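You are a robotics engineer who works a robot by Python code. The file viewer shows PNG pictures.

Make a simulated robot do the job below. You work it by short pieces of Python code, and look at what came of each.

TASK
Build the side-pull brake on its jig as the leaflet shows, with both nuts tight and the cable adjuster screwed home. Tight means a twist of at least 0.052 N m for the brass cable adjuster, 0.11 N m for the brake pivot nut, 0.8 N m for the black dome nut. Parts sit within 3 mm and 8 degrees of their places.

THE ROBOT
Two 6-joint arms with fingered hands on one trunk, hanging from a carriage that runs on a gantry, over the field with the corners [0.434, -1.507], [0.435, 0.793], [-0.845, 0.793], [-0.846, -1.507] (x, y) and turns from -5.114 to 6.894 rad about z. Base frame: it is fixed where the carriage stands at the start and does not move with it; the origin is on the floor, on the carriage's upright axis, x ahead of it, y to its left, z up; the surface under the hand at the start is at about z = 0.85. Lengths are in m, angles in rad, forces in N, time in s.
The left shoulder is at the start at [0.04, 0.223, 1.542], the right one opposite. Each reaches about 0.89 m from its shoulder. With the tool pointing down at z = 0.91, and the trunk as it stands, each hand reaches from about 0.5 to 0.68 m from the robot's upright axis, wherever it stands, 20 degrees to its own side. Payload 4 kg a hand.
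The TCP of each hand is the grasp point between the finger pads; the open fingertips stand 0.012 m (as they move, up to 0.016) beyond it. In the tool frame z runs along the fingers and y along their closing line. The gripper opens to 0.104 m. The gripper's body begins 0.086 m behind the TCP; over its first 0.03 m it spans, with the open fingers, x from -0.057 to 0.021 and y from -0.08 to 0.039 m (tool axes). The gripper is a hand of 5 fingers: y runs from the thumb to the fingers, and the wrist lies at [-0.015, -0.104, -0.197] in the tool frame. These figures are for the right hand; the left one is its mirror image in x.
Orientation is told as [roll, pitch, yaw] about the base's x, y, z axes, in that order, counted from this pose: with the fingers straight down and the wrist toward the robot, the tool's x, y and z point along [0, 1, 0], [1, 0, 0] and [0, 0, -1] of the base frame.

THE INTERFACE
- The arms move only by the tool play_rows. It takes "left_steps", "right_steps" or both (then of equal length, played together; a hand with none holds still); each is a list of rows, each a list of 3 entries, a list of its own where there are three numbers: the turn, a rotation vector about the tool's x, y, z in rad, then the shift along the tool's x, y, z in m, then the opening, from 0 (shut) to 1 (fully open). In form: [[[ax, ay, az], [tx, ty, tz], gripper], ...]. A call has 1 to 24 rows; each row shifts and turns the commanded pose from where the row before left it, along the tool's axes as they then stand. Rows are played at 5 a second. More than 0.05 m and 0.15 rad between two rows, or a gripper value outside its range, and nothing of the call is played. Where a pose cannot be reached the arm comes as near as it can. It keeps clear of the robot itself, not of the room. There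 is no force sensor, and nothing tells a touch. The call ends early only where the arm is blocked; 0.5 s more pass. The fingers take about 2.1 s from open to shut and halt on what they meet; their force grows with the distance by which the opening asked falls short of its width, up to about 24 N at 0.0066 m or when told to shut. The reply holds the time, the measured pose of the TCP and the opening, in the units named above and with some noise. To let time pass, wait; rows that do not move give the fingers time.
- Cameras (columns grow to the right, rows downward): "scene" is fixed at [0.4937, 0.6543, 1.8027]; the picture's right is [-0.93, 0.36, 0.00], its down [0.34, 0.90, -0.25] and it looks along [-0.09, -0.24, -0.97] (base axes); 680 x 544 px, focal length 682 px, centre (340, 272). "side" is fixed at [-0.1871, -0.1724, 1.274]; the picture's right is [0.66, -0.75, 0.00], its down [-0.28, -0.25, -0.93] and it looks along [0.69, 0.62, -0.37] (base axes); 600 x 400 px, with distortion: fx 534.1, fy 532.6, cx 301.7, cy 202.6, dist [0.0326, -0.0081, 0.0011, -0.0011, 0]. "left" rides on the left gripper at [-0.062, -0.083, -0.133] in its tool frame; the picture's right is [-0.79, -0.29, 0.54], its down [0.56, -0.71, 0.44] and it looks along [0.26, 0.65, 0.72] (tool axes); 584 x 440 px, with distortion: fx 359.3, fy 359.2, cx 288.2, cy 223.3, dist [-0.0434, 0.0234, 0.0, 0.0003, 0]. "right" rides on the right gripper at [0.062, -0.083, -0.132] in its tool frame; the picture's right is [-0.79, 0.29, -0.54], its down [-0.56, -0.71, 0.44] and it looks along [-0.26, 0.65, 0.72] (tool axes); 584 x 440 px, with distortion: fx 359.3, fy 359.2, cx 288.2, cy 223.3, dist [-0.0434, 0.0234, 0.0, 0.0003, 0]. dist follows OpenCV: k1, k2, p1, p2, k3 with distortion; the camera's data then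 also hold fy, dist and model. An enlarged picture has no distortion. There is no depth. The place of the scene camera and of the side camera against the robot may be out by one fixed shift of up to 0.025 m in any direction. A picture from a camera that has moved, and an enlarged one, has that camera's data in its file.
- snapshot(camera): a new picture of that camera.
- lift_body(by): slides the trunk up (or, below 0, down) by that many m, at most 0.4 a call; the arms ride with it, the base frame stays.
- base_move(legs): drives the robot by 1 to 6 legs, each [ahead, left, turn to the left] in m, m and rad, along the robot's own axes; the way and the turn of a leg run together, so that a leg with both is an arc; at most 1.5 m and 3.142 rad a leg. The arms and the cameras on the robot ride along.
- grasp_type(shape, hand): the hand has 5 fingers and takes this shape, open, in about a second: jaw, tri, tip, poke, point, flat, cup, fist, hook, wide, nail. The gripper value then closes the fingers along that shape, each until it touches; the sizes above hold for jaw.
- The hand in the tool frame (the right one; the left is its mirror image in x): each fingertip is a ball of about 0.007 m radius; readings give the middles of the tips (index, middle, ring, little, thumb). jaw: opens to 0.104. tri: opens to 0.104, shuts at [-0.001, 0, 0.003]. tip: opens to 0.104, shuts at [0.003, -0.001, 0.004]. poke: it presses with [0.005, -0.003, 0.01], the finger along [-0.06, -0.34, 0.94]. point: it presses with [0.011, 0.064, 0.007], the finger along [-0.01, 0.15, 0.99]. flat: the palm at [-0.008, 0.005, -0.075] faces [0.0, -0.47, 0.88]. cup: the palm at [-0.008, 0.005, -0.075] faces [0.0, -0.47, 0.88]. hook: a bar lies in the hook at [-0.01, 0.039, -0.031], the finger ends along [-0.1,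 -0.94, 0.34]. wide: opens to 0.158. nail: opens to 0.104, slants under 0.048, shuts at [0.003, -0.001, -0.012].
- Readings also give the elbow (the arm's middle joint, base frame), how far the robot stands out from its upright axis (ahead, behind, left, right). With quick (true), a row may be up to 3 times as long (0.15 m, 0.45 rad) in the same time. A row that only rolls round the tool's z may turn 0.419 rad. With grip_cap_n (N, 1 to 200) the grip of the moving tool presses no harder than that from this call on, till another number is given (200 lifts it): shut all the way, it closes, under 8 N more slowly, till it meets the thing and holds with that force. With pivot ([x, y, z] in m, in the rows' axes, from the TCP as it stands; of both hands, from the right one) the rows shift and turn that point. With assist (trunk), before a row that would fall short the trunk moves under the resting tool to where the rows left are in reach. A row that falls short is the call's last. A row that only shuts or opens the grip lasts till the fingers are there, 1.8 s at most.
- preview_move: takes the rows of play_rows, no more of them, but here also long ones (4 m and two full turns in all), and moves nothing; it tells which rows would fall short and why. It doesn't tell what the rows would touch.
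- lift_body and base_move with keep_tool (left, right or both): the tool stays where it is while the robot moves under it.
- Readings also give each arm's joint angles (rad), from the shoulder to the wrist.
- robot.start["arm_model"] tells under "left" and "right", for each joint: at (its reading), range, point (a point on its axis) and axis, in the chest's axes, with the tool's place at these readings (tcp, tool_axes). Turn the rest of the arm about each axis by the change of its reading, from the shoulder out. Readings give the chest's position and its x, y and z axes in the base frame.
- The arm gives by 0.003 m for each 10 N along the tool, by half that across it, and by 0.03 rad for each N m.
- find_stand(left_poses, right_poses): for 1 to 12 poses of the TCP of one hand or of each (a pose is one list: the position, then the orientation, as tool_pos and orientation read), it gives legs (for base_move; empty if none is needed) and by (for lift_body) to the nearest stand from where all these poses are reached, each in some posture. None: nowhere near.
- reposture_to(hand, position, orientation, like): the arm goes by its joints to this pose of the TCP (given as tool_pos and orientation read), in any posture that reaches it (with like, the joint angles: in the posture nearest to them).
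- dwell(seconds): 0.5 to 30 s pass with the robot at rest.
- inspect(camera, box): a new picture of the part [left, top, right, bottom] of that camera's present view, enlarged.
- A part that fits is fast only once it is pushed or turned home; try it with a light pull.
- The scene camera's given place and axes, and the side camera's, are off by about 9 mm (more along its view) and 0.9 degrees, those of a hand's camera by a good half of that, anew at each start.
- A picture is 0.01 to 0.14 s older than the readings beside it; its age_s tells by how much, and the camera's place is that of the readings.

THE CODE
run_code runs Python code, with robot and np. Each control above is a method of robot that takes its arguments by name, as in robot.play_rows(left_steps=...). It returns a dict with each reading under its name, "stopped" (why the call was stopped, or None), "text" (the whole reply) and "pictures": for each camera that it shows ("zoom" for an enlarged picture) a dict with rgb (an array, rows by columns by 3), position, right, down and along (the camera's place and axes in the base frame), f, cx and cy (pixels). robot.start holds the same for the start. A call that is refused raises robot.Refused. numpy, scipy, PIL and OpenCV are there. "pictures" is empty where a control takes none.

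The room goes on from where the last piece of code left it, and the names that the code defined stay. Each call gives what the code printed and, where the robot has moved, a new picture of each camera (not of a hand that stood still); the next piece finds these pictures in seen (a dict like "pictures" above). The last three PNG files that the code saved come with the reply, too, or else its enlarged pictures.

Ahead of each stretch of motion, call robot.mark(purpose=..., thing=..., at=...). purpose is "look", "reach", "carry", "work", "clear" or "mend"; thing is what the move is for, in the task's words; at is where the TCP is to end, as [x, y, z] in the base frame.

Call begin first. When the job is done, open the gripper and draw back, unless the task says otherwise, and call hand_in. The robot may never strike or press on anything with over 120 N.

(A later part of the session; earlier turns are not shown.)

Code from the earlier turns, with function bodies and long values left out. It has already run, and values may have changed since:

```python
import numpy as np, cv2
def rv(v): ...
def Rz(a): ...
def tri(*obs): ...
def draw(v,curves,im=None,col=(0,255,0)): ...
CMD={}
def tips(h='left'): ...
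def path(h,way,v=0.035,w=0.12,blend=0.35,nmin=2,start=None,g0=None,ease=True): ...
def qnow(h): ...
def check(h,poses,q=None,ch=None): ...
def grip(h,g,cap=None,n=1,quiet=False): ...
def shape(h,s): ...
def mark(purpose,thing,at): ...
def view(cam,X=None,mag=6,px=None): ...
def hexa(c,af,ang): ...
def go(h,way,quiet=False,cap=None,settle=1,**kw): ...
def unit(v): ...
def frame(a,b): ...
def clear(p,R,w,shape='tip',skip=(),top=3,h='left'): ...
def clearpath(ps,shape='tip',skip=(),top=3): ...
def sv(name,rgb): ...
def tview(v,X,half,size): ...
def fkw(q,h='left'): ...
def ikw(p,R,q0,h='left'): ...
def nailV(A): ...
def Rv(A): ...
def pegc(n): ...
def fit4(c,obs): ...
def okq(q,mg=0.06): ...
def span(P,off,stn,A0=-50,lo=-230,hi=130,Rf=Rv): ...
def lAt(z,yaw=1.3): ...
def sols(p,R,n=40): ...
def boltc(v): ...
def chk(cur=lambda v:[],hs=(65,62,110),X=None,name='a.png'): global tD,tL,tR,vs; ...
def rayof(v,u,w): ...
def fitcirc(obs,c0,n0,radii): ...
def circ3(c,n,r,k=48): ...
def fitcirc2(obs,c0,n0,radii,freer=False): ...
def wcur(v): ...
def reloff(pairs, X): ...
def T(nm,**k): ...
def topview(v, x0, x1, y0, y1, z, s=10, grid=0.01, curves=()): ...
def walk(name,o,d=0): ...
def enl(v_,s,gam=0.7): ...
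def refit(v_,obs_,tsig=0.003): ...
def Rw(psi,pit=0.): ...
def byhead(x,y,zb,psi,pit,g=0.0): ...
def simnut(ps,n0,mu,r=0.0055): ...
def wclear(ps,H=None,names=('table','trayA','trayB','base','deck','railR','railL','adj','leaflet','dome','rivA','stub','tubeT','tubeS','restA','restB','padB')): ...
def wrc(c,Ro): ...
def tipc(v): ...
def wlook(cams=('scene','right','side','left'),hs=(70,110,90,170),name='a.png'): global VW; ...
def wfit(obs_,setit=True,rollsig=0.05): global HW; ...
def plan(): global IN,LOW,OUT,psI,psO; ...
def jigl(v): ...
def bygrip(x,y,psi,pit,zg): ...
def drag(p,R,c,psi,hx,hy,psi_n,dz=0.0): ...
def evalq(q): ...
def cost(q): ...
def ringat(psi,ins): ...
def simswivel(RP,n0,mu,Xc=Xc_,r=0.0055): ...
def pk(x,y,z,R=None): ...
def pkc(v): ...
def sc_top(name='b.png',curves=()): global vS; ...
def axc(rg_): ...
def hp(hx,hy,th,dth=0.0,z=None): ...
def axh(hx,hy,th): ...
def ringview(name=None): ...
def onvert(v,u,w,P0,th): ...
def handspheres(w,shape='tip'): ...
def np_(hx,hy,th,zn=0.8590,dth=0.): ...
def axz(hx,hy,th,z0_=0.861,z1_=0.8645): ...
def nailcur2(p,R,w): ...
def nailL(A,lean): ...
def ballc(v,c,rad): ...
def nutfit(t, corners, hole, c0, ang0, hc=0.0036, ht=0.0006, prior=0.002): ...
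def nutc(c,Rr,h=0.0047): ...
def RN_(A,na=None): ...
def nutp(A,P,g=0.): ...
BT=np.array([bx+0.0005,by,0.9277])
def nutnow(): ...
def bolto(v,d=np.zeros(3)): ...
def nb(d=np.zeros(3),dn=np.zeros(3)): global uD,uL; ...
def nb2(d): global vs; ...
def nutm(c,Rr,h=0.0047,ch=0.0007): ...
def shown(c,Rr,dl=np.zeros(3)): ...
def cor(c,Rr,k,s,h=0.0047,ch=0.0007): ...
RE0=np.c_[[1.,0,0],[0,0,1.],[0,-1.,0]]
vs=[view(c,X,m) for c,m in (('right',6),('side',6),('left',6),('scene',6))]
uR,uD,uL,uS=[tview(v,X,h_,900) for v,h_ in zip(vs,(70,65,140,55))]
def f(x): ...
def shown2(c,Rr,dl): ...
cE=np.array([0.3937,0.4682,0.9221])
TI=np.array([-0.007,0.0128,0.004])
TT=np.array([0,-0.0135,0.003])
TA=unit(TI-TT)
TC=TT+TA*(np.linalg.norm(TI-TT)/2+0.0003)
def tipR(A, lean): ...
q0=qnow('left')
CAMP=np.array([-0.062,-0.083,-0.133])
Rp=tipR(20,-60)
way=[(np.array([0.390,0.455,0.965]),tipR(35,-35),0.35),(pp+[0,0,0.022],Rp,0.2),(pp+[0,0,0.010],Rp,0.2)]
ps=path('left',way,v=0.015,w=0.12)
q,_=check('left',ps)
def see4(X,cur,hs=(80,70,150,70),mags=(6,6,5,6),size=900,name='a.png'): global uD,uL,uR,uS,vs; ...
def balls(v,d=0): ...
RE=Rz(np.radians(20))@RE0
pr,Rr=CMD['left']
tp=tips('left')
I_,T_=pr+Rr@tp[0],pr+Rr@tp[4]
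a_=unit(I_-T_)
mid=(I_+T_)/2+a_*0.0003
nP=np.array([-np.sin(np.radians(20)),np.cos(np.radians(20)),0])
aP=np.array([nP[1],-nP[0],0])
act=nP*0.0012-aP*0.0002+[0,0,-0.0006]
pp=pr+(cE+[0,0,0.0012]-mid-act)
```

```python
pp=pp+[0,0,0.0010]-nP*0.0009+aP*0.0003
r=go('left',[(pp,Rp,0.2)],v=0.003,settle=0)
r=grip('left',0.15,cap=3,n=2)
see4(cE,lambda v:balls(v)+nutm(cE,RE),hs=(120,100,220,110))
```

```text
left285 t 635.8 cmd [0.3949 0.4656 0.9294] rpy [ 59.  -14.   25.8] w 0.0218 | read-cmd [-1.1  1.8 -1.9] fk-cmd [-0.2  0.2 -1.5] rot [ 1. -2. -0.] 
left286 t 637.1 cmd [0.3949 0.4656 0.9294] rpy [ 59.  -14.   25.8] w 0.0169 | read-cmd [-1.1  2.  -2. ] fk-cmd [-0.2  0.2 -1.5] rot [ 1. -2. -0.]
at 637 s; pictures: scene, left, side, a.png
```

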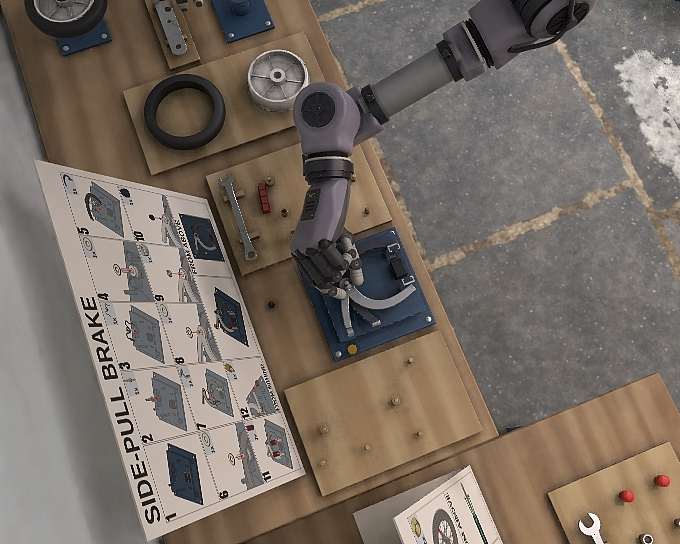

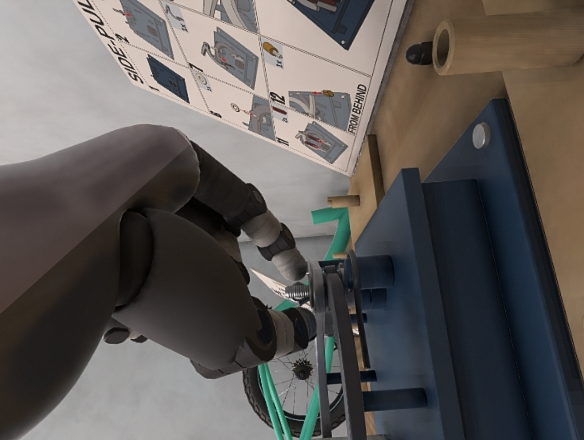

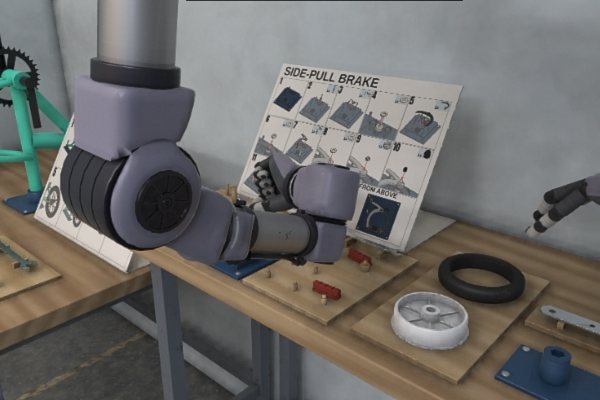

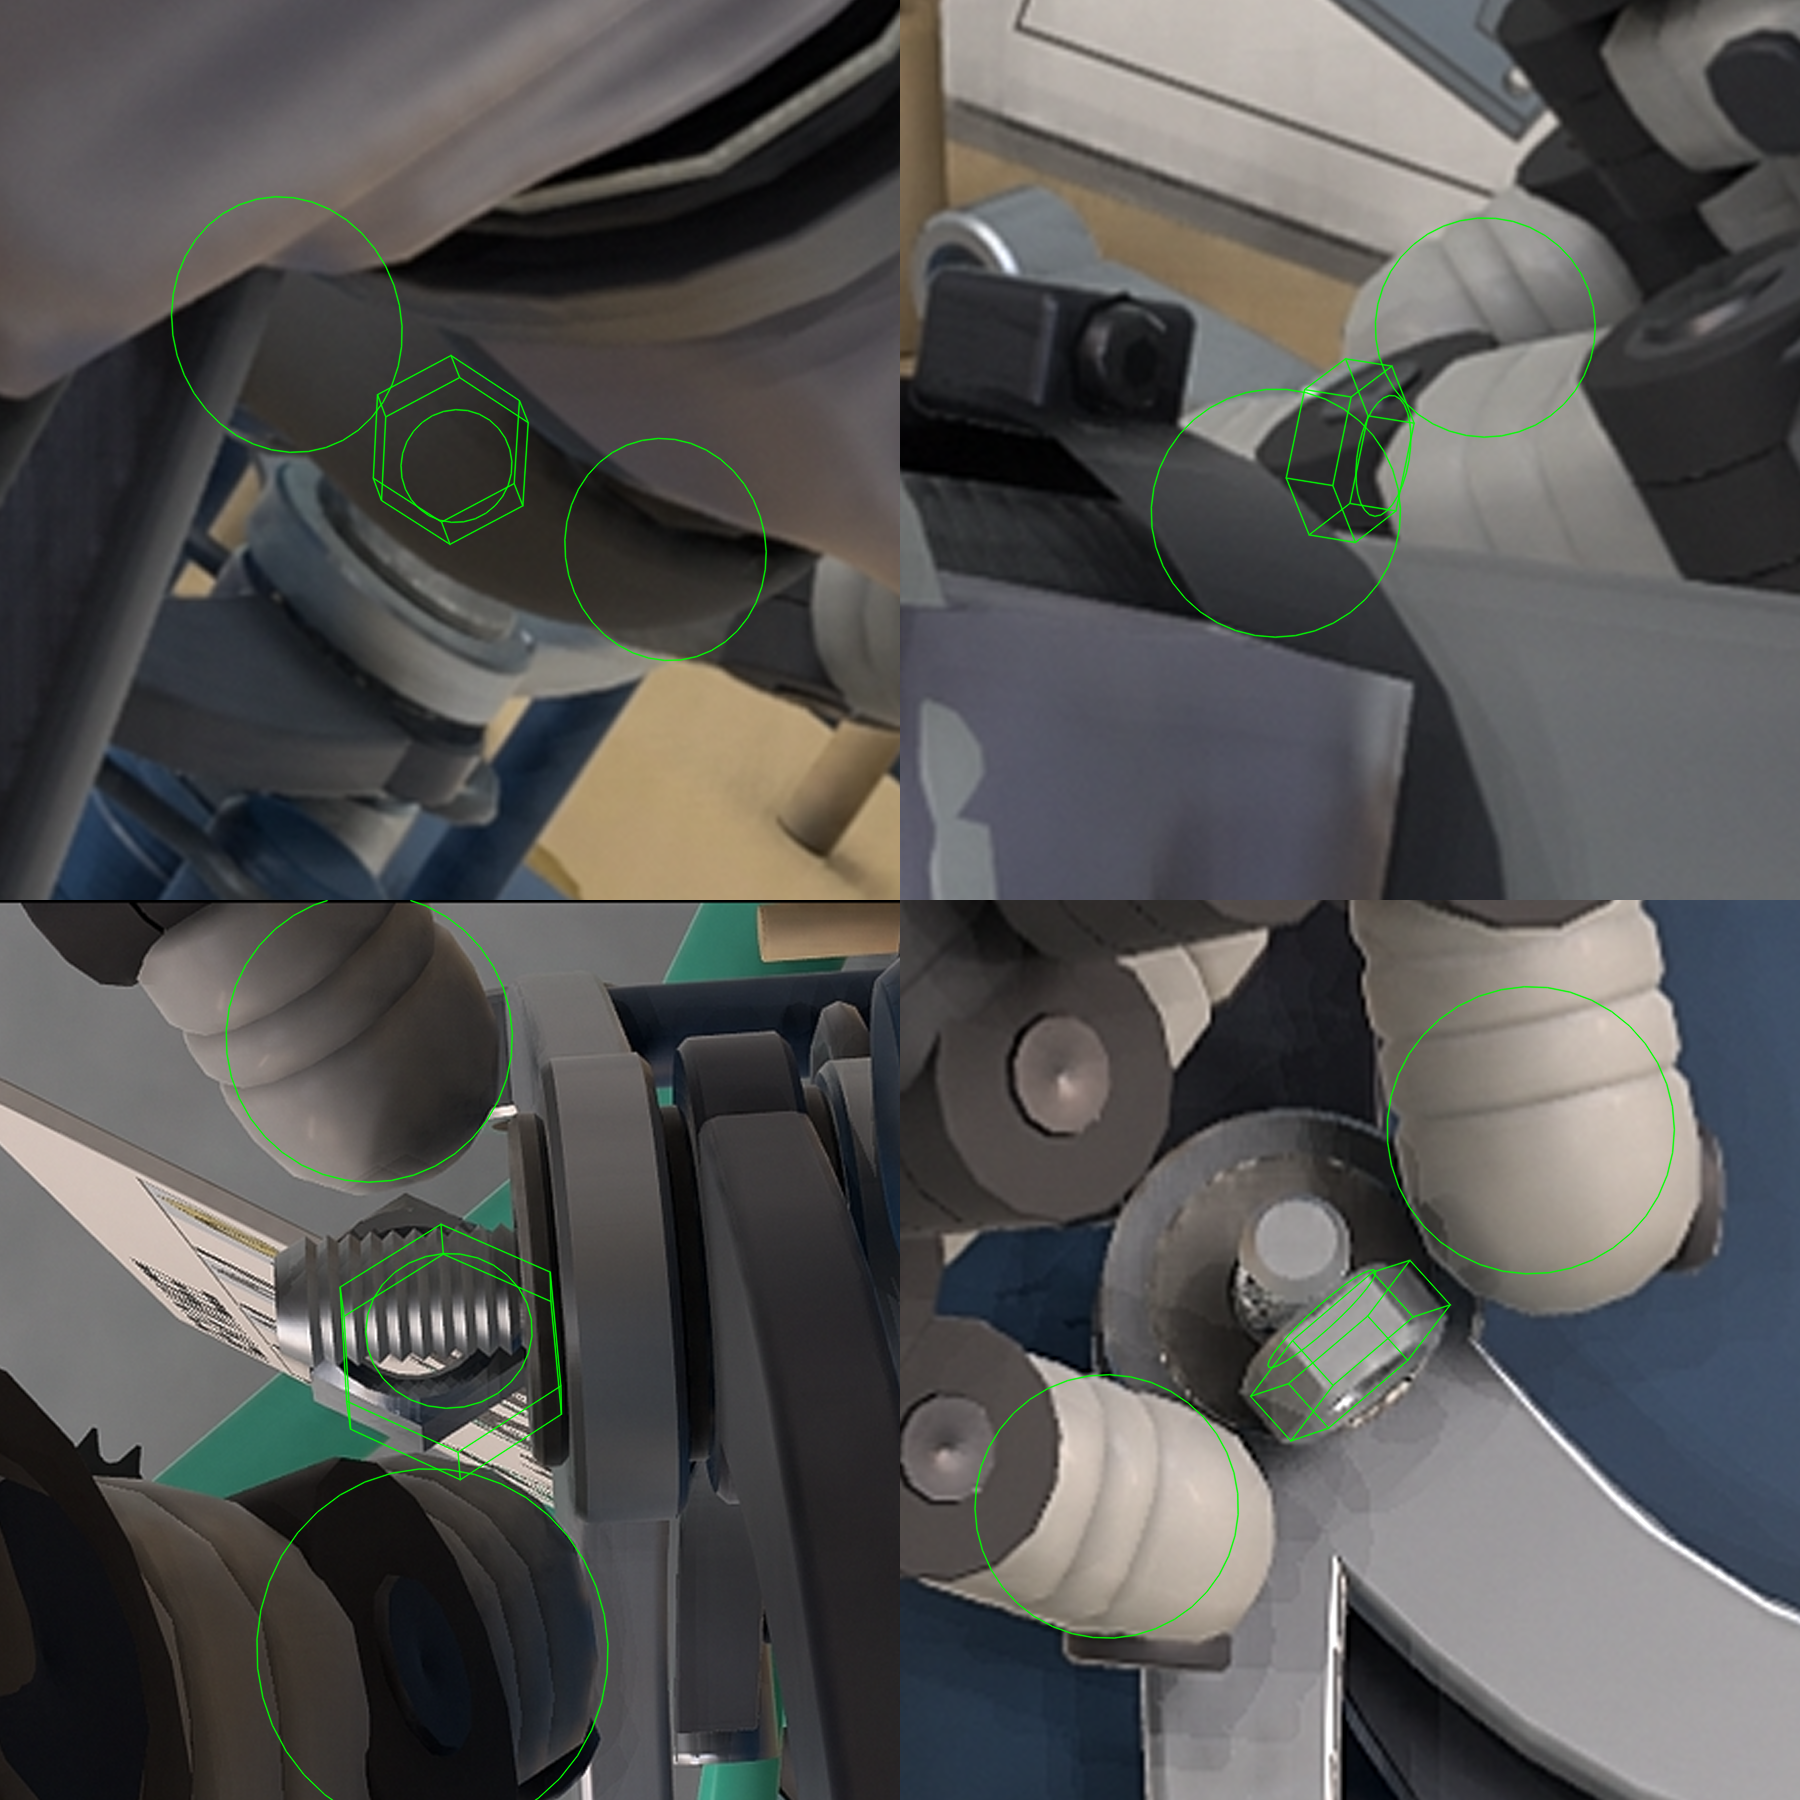

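```python
r=grip('left',0.0,cap=3,n=3)
print(tips('left')[[0,4]])
see4(cE,lambda v:balls(v)+nutm(cE,RE),hs=(120,100,220,110))
```

```text
left287 t 638.6 cmd [0.3949 0.4656 0.9294] rpy [ 59.  -14.2  25.8] w 0.0025 | read-cmd [-1.7  0.9 -0.5] fk-cmd [-0.2  0.2 -1.5] rot [ 2. -4. -0.] 
[[-0.0061  0.0051  0.0032]
 [-0.0004 -0.0089  0.0027]]
at 639 s; pictures: scene, left, side, a.png
```

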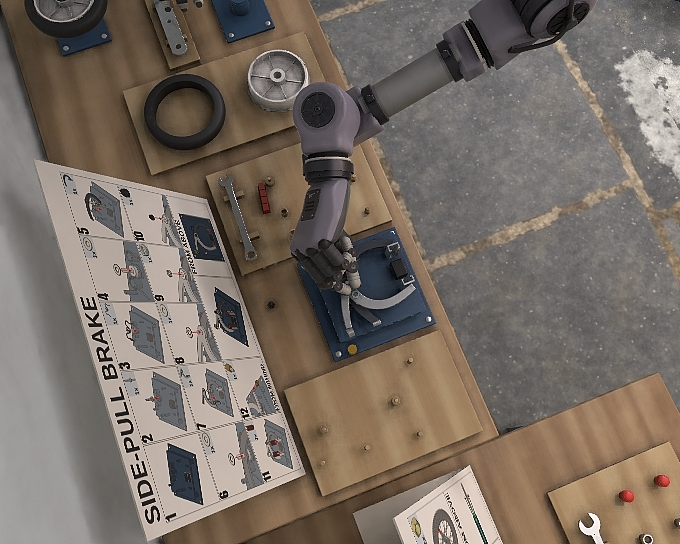

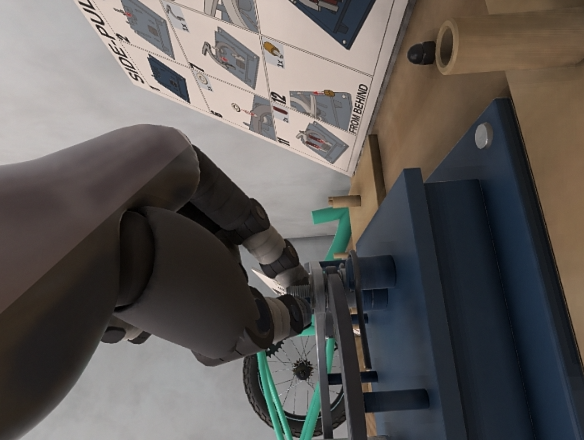

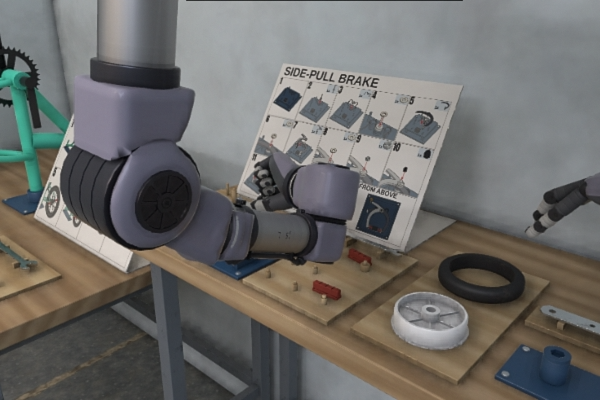

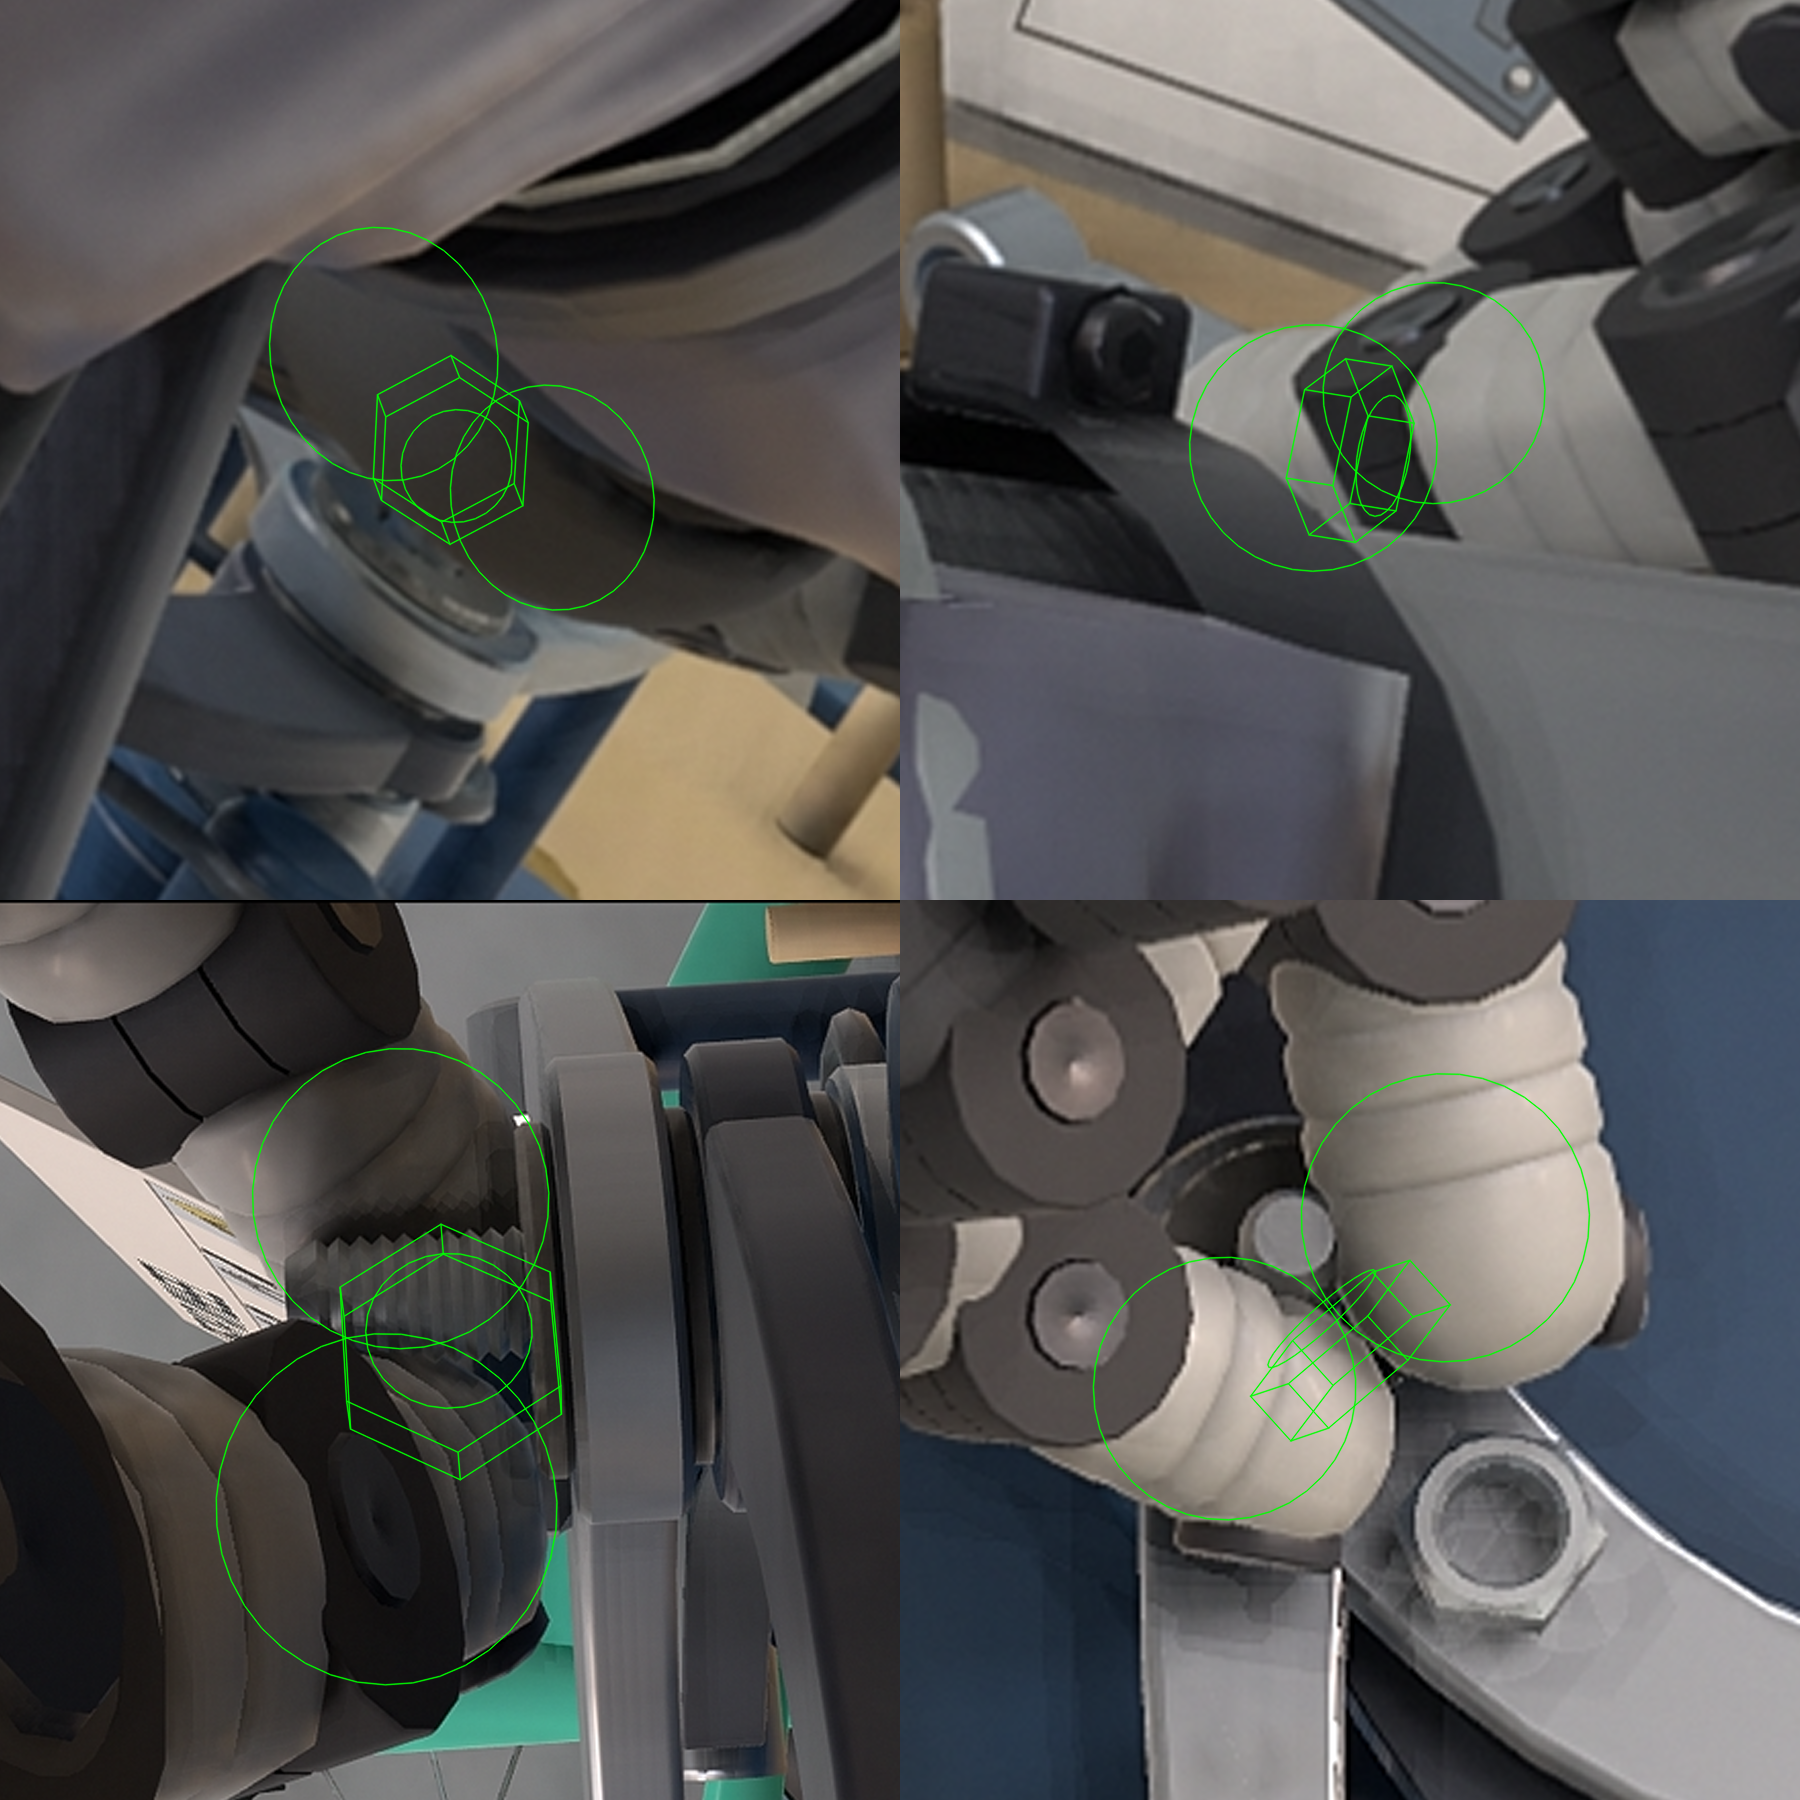

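```python
r=grip('left',0.12,cap=200)
p0,R0_=CMD['left']
R1=Rv(60); p1=np.array([0.385,0.432,0.975])
mark('mend','pivot nut',p1)
way=[(p0+[0,0,0.006]-nP*0.001,R0_,0.12),(p0+[0,-0.004,0.022],R0_,0.2),(p1,R1,0.5)]
r=go('left',way,v=0.015,w=0.13)
r=shape('left','nail')
X=np.array([0.3895,0.4815,0.9202])
see4(X,lambda v:[hexa(X,0.010,0)],hs=(80,70,150,70))
```

```text
left288 t 640.4 cmd [0.3949 0.4656 0.9294] rpy [ 59.  -14.   25.8] w 0.0131 | read-cmd [-1.1  1.6 -2.2] fk-cmd [-0.2  0.2 -1.5] rot [ 1. -2. -0.] 
left289 t 643.5 cmd [0.385 0.432 0.975] rpy [ 0.  -0.2 60. ] w 0.0511 | read-cmd [ 0.5  0.6 -2.6] fk-cmd [-0.8 -0.4 -2.3] rot [ 3. -2.  1.]
at 644 s; pictures: scene, left, side, a.png
```

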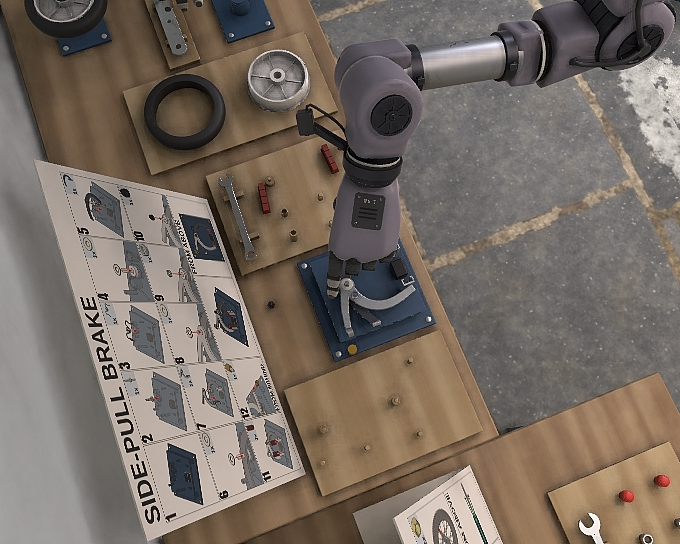

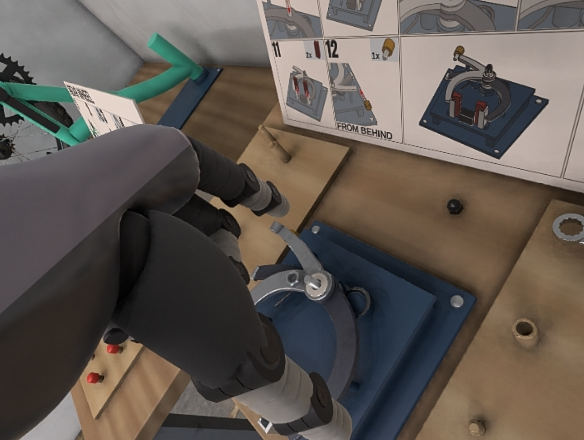

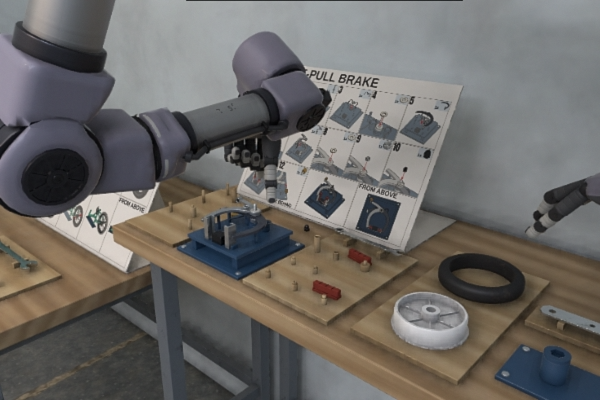

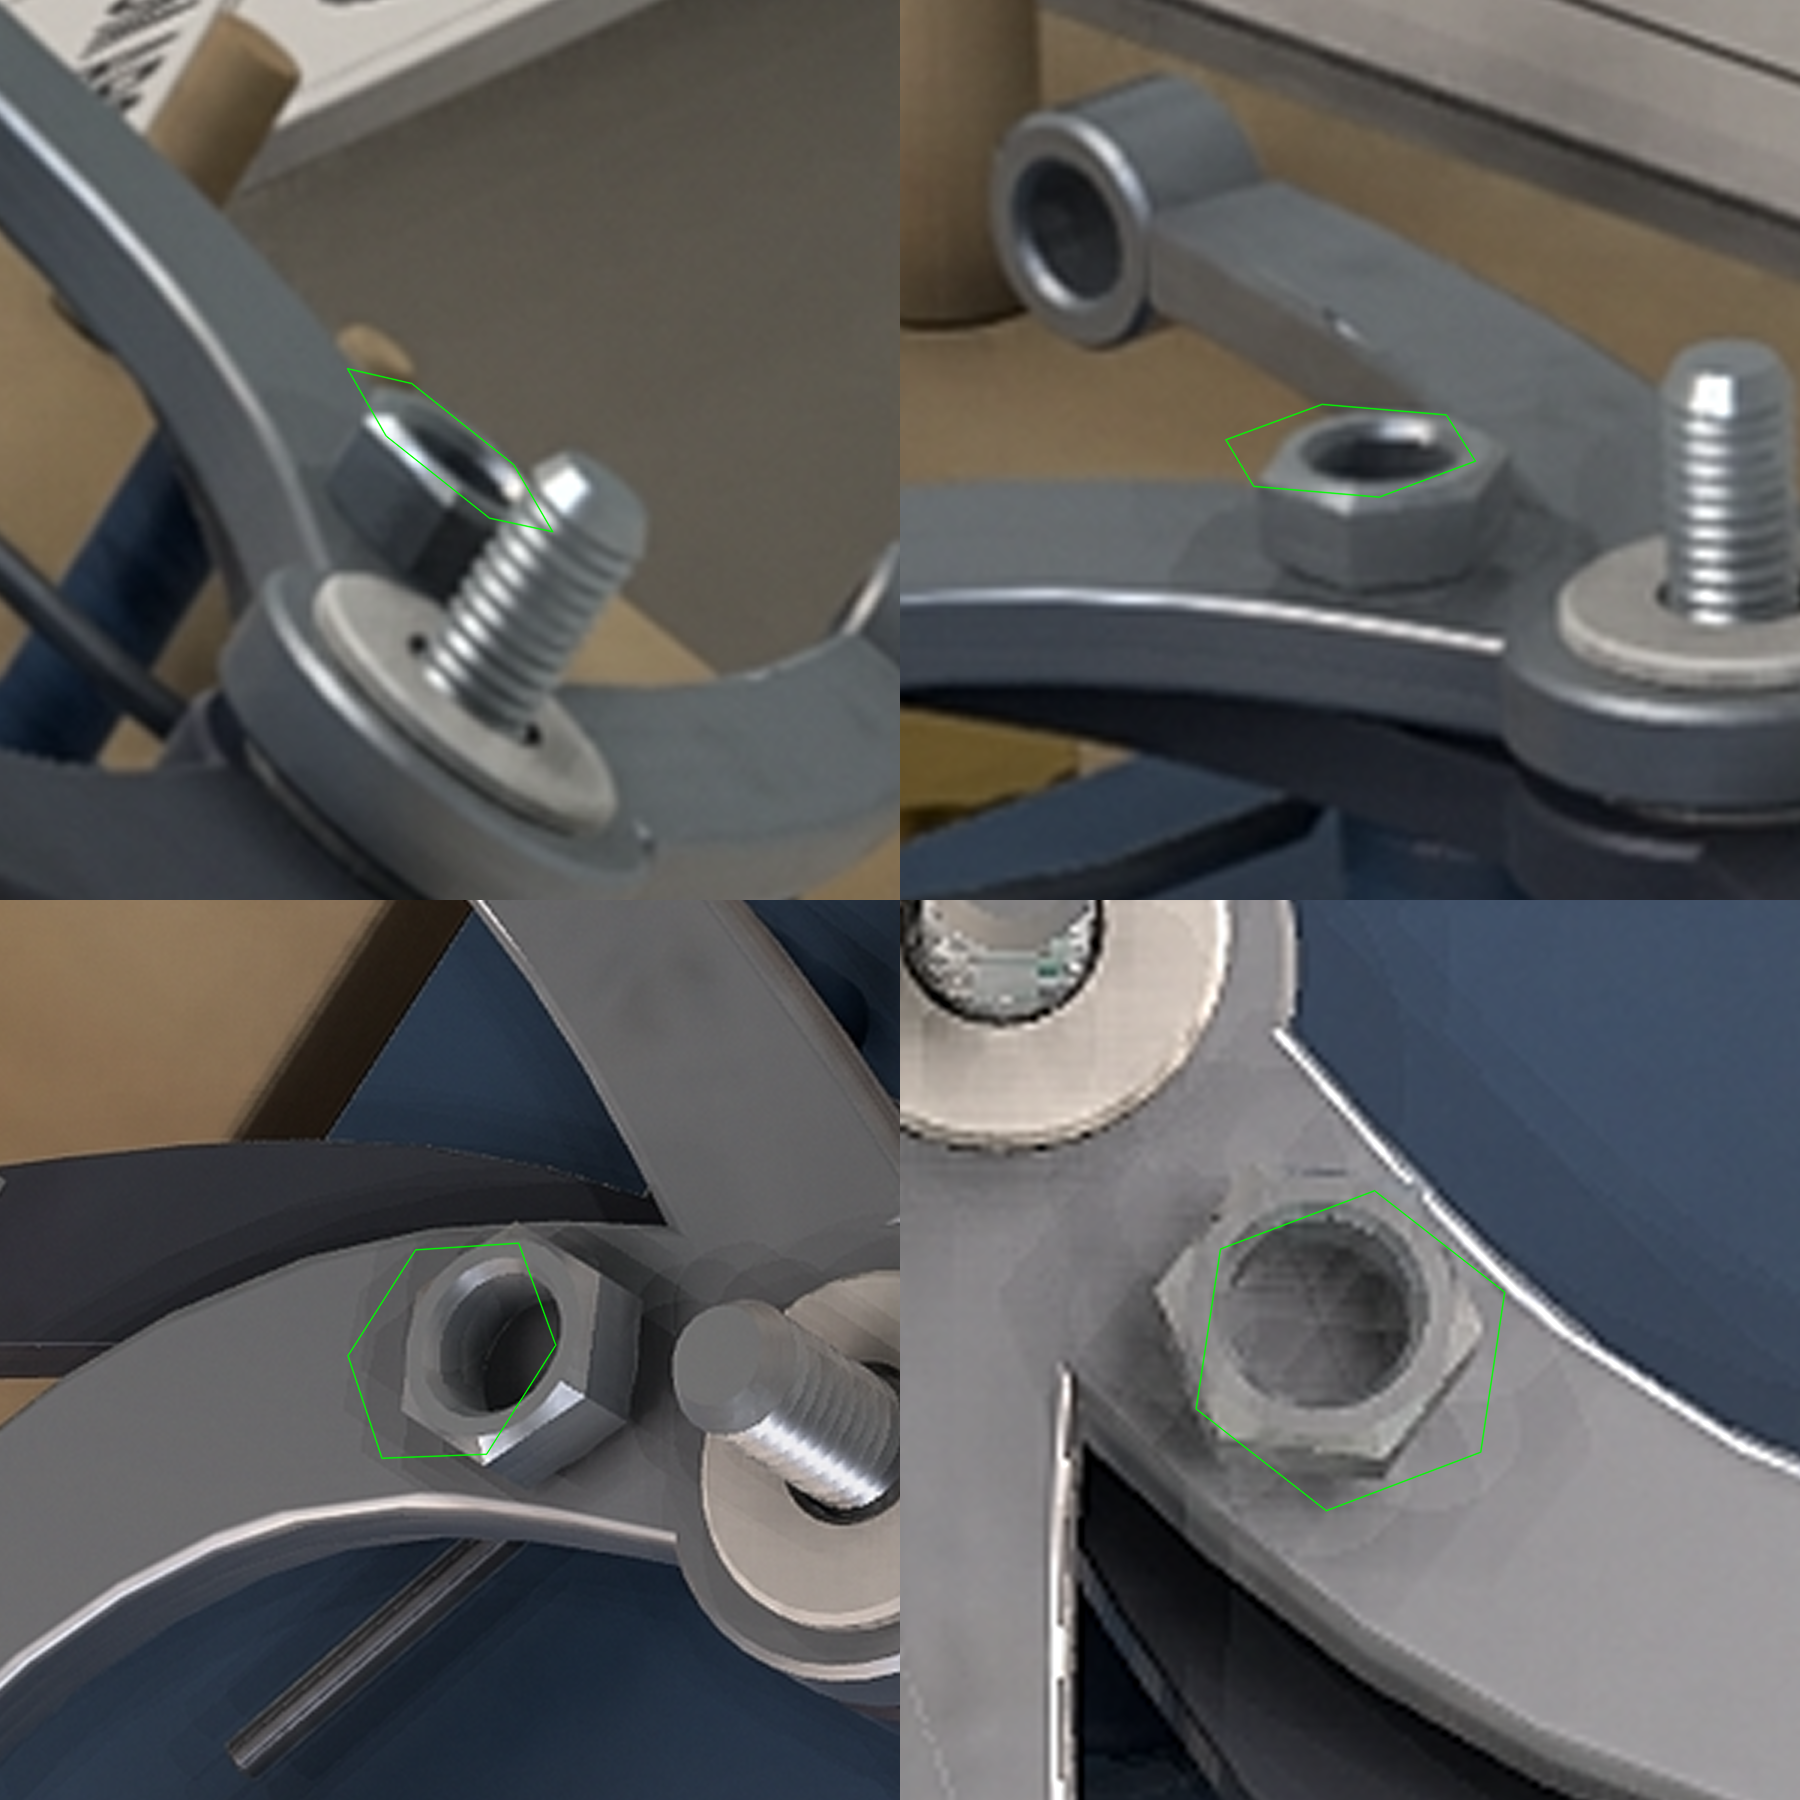

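```python
Xn,res=tri((uS,420,405),(uD,485,452),(uR,457,455)); print(Xn,res)
An=4
Rn=nailV(An); NM=np.array([-0.0036,-0.0015,-0.004])
pn=np.array([Xn[0],Xn[1],0.9172])-Rn@NM
print(clear(pn,Rn,0.012,'nail',top=6), ikw(pn,Rn,qnow('left')))
way=[(np.array([0.389,0.465,0.96]),nailV(25),0.3),(pn+[0,0,0.02],Rn,0.11),(pn+[0,0,0.004],Rn,0.11)]
ps=path('left',way,v=0.012,w=0.1)
q,_=check('left',ps); print(len(ps),_); print(clearpath(ps,'nail',top=4))
mark('mend','pivot nut',pn)
r=go('left',way,v=0.012,w=0.1)
RF=Rz(np.radians(34))
cF=np.array([Xn[0],Xn[1],0.9155+0.00235])
see4(cF+[0,0,0.003],lambda v:balls(v)+nutm(cF,RF),hs=(100,90,170,90))
```

```text
[0.3899 0.4797 0.9206] [0.06 0.11 0.12]
[(2.3, 'index', 'lev'), (4.3, 'thumb', 'lt1'), (4.6, 'thumb', 'lt2'), (5.3, 'index', 'lt0'), (5.3, 'index', 'lt1'), (5.6, 'index', 'hub')] [-0.5951  0.7215  1.8978  0.181  -0.6882  0.726 ]
14 0.39588706264935336
[(6.1, 'index', 'lev', 13), (7.4, 'thumb', 'lt1', 13), (7.7, 'index', 'bolt', 13), (7.7, 'thumb', 'lt2', 13)]
left291 t 647.7 cmd [0.3904 0.4835 0.9172] rpy [ 0.1 -0.1 14.8] w 0.0107 | read-cmd [-1.6  2.6 -1.7] fk-cmd [-0.8  0.3 -1.6] rot [ 2. -0.  2.]
at 648 s; pictures: scene, left, side, a.png
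```

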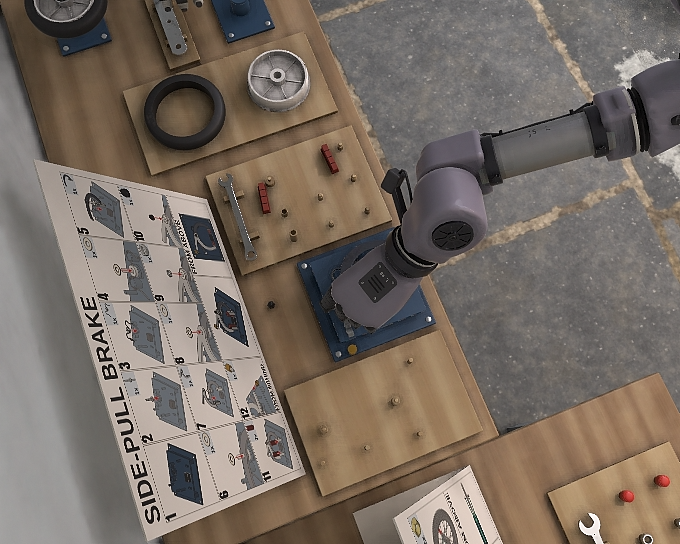

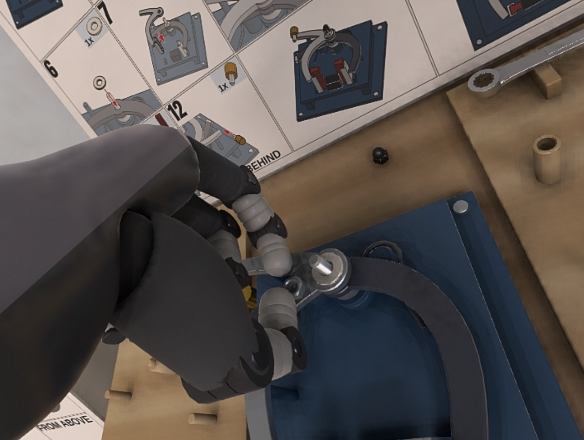

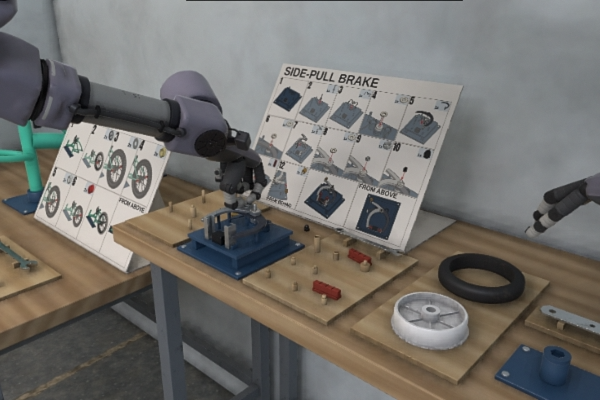

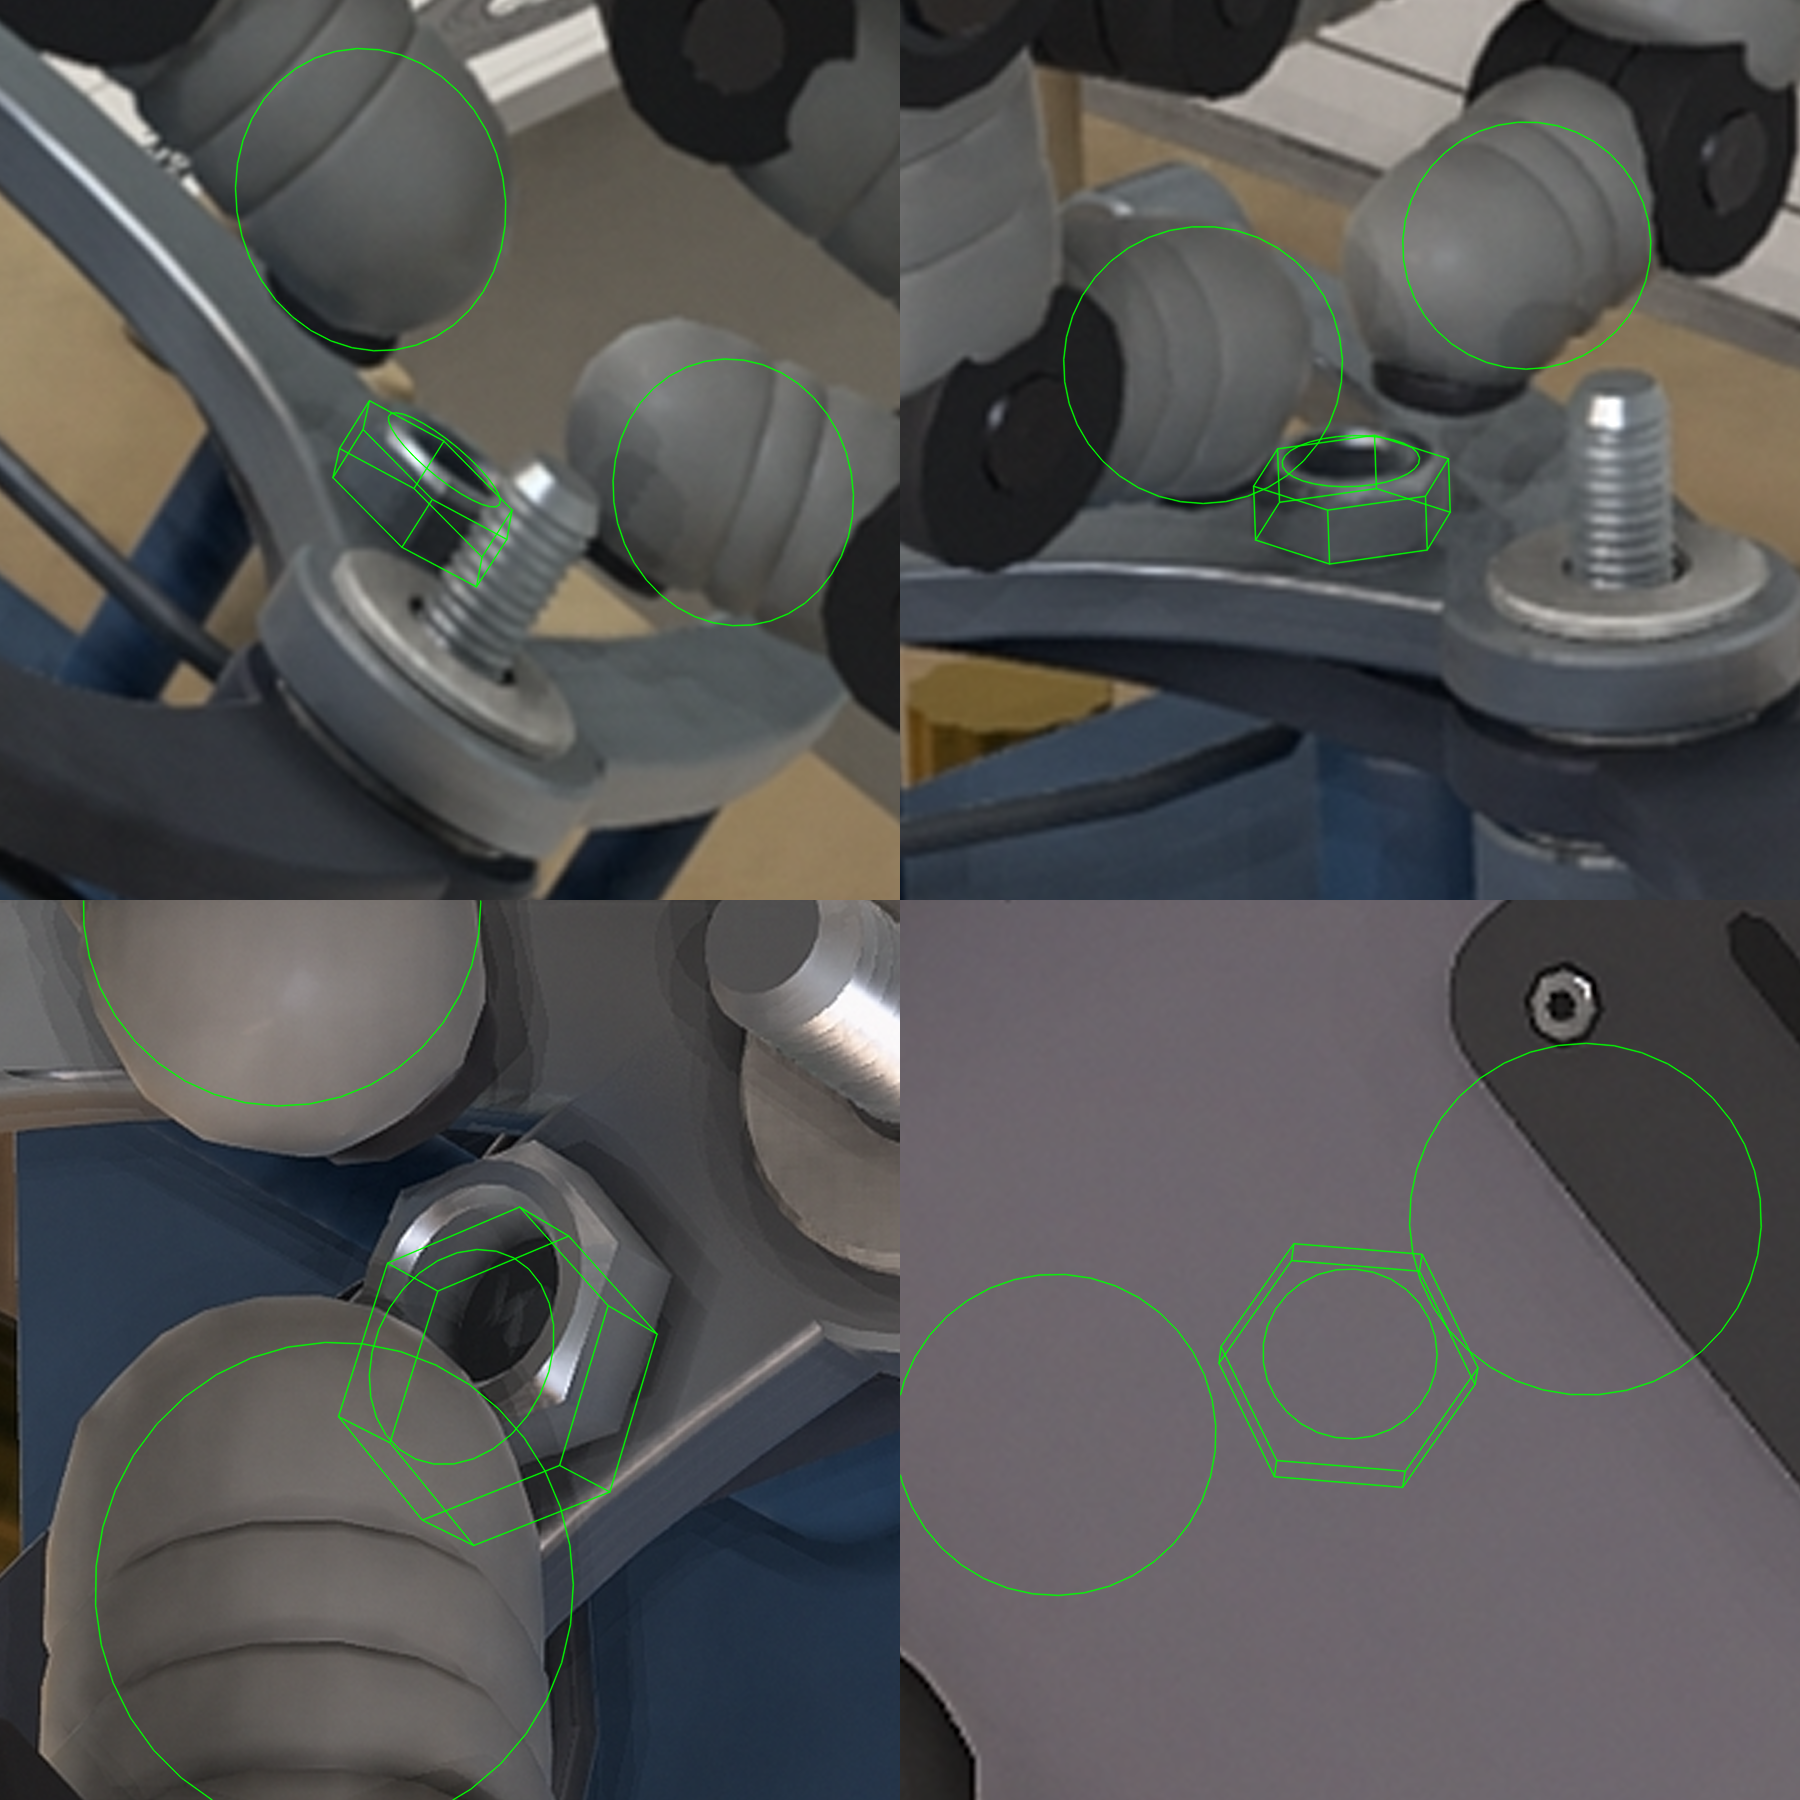

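```python
Xc=cF+[0.001,0,0.004]
aR=tview(vs[0],Xc,62,900); aD=tview(vs[1],Xc,62,900)
def grid(v):
    out=[]
    e=np.array([np.cos(np.radians(4)),np.sin(np.radians(4)),0])
    for z in (0.9155,0.9205,0.9225):
        c=np.array([Xn[0],Xn[1]+0.0012,z]); out.append(np.array([c-e*0.014,c+e*0.016]))
    for s in (-0.01,-0.005,0,0.005,0.01):
        c=np.array([Xn[0],Xn[1]+0.0012,0.9155])+e*s; out.append(np.array([c,c+[0,0,0.007]]))
    return out
def br(t,g=1.7):
    t=dict(t); t['rgb']=np.clip(t['rgb']*g,0,255).astype(np.uint8); return t
sv('a.png',np.hstack([draw(br(aR),grid(aR)),draw(br(aD),grid(aD))]))
print(tips('left')[[0,4]])
```

```text
[[-0.0068  0.0127 -0.0119]
 [-0.0009 -0.0121 -0.0121]]
at 648 s; pictures: a.png
```

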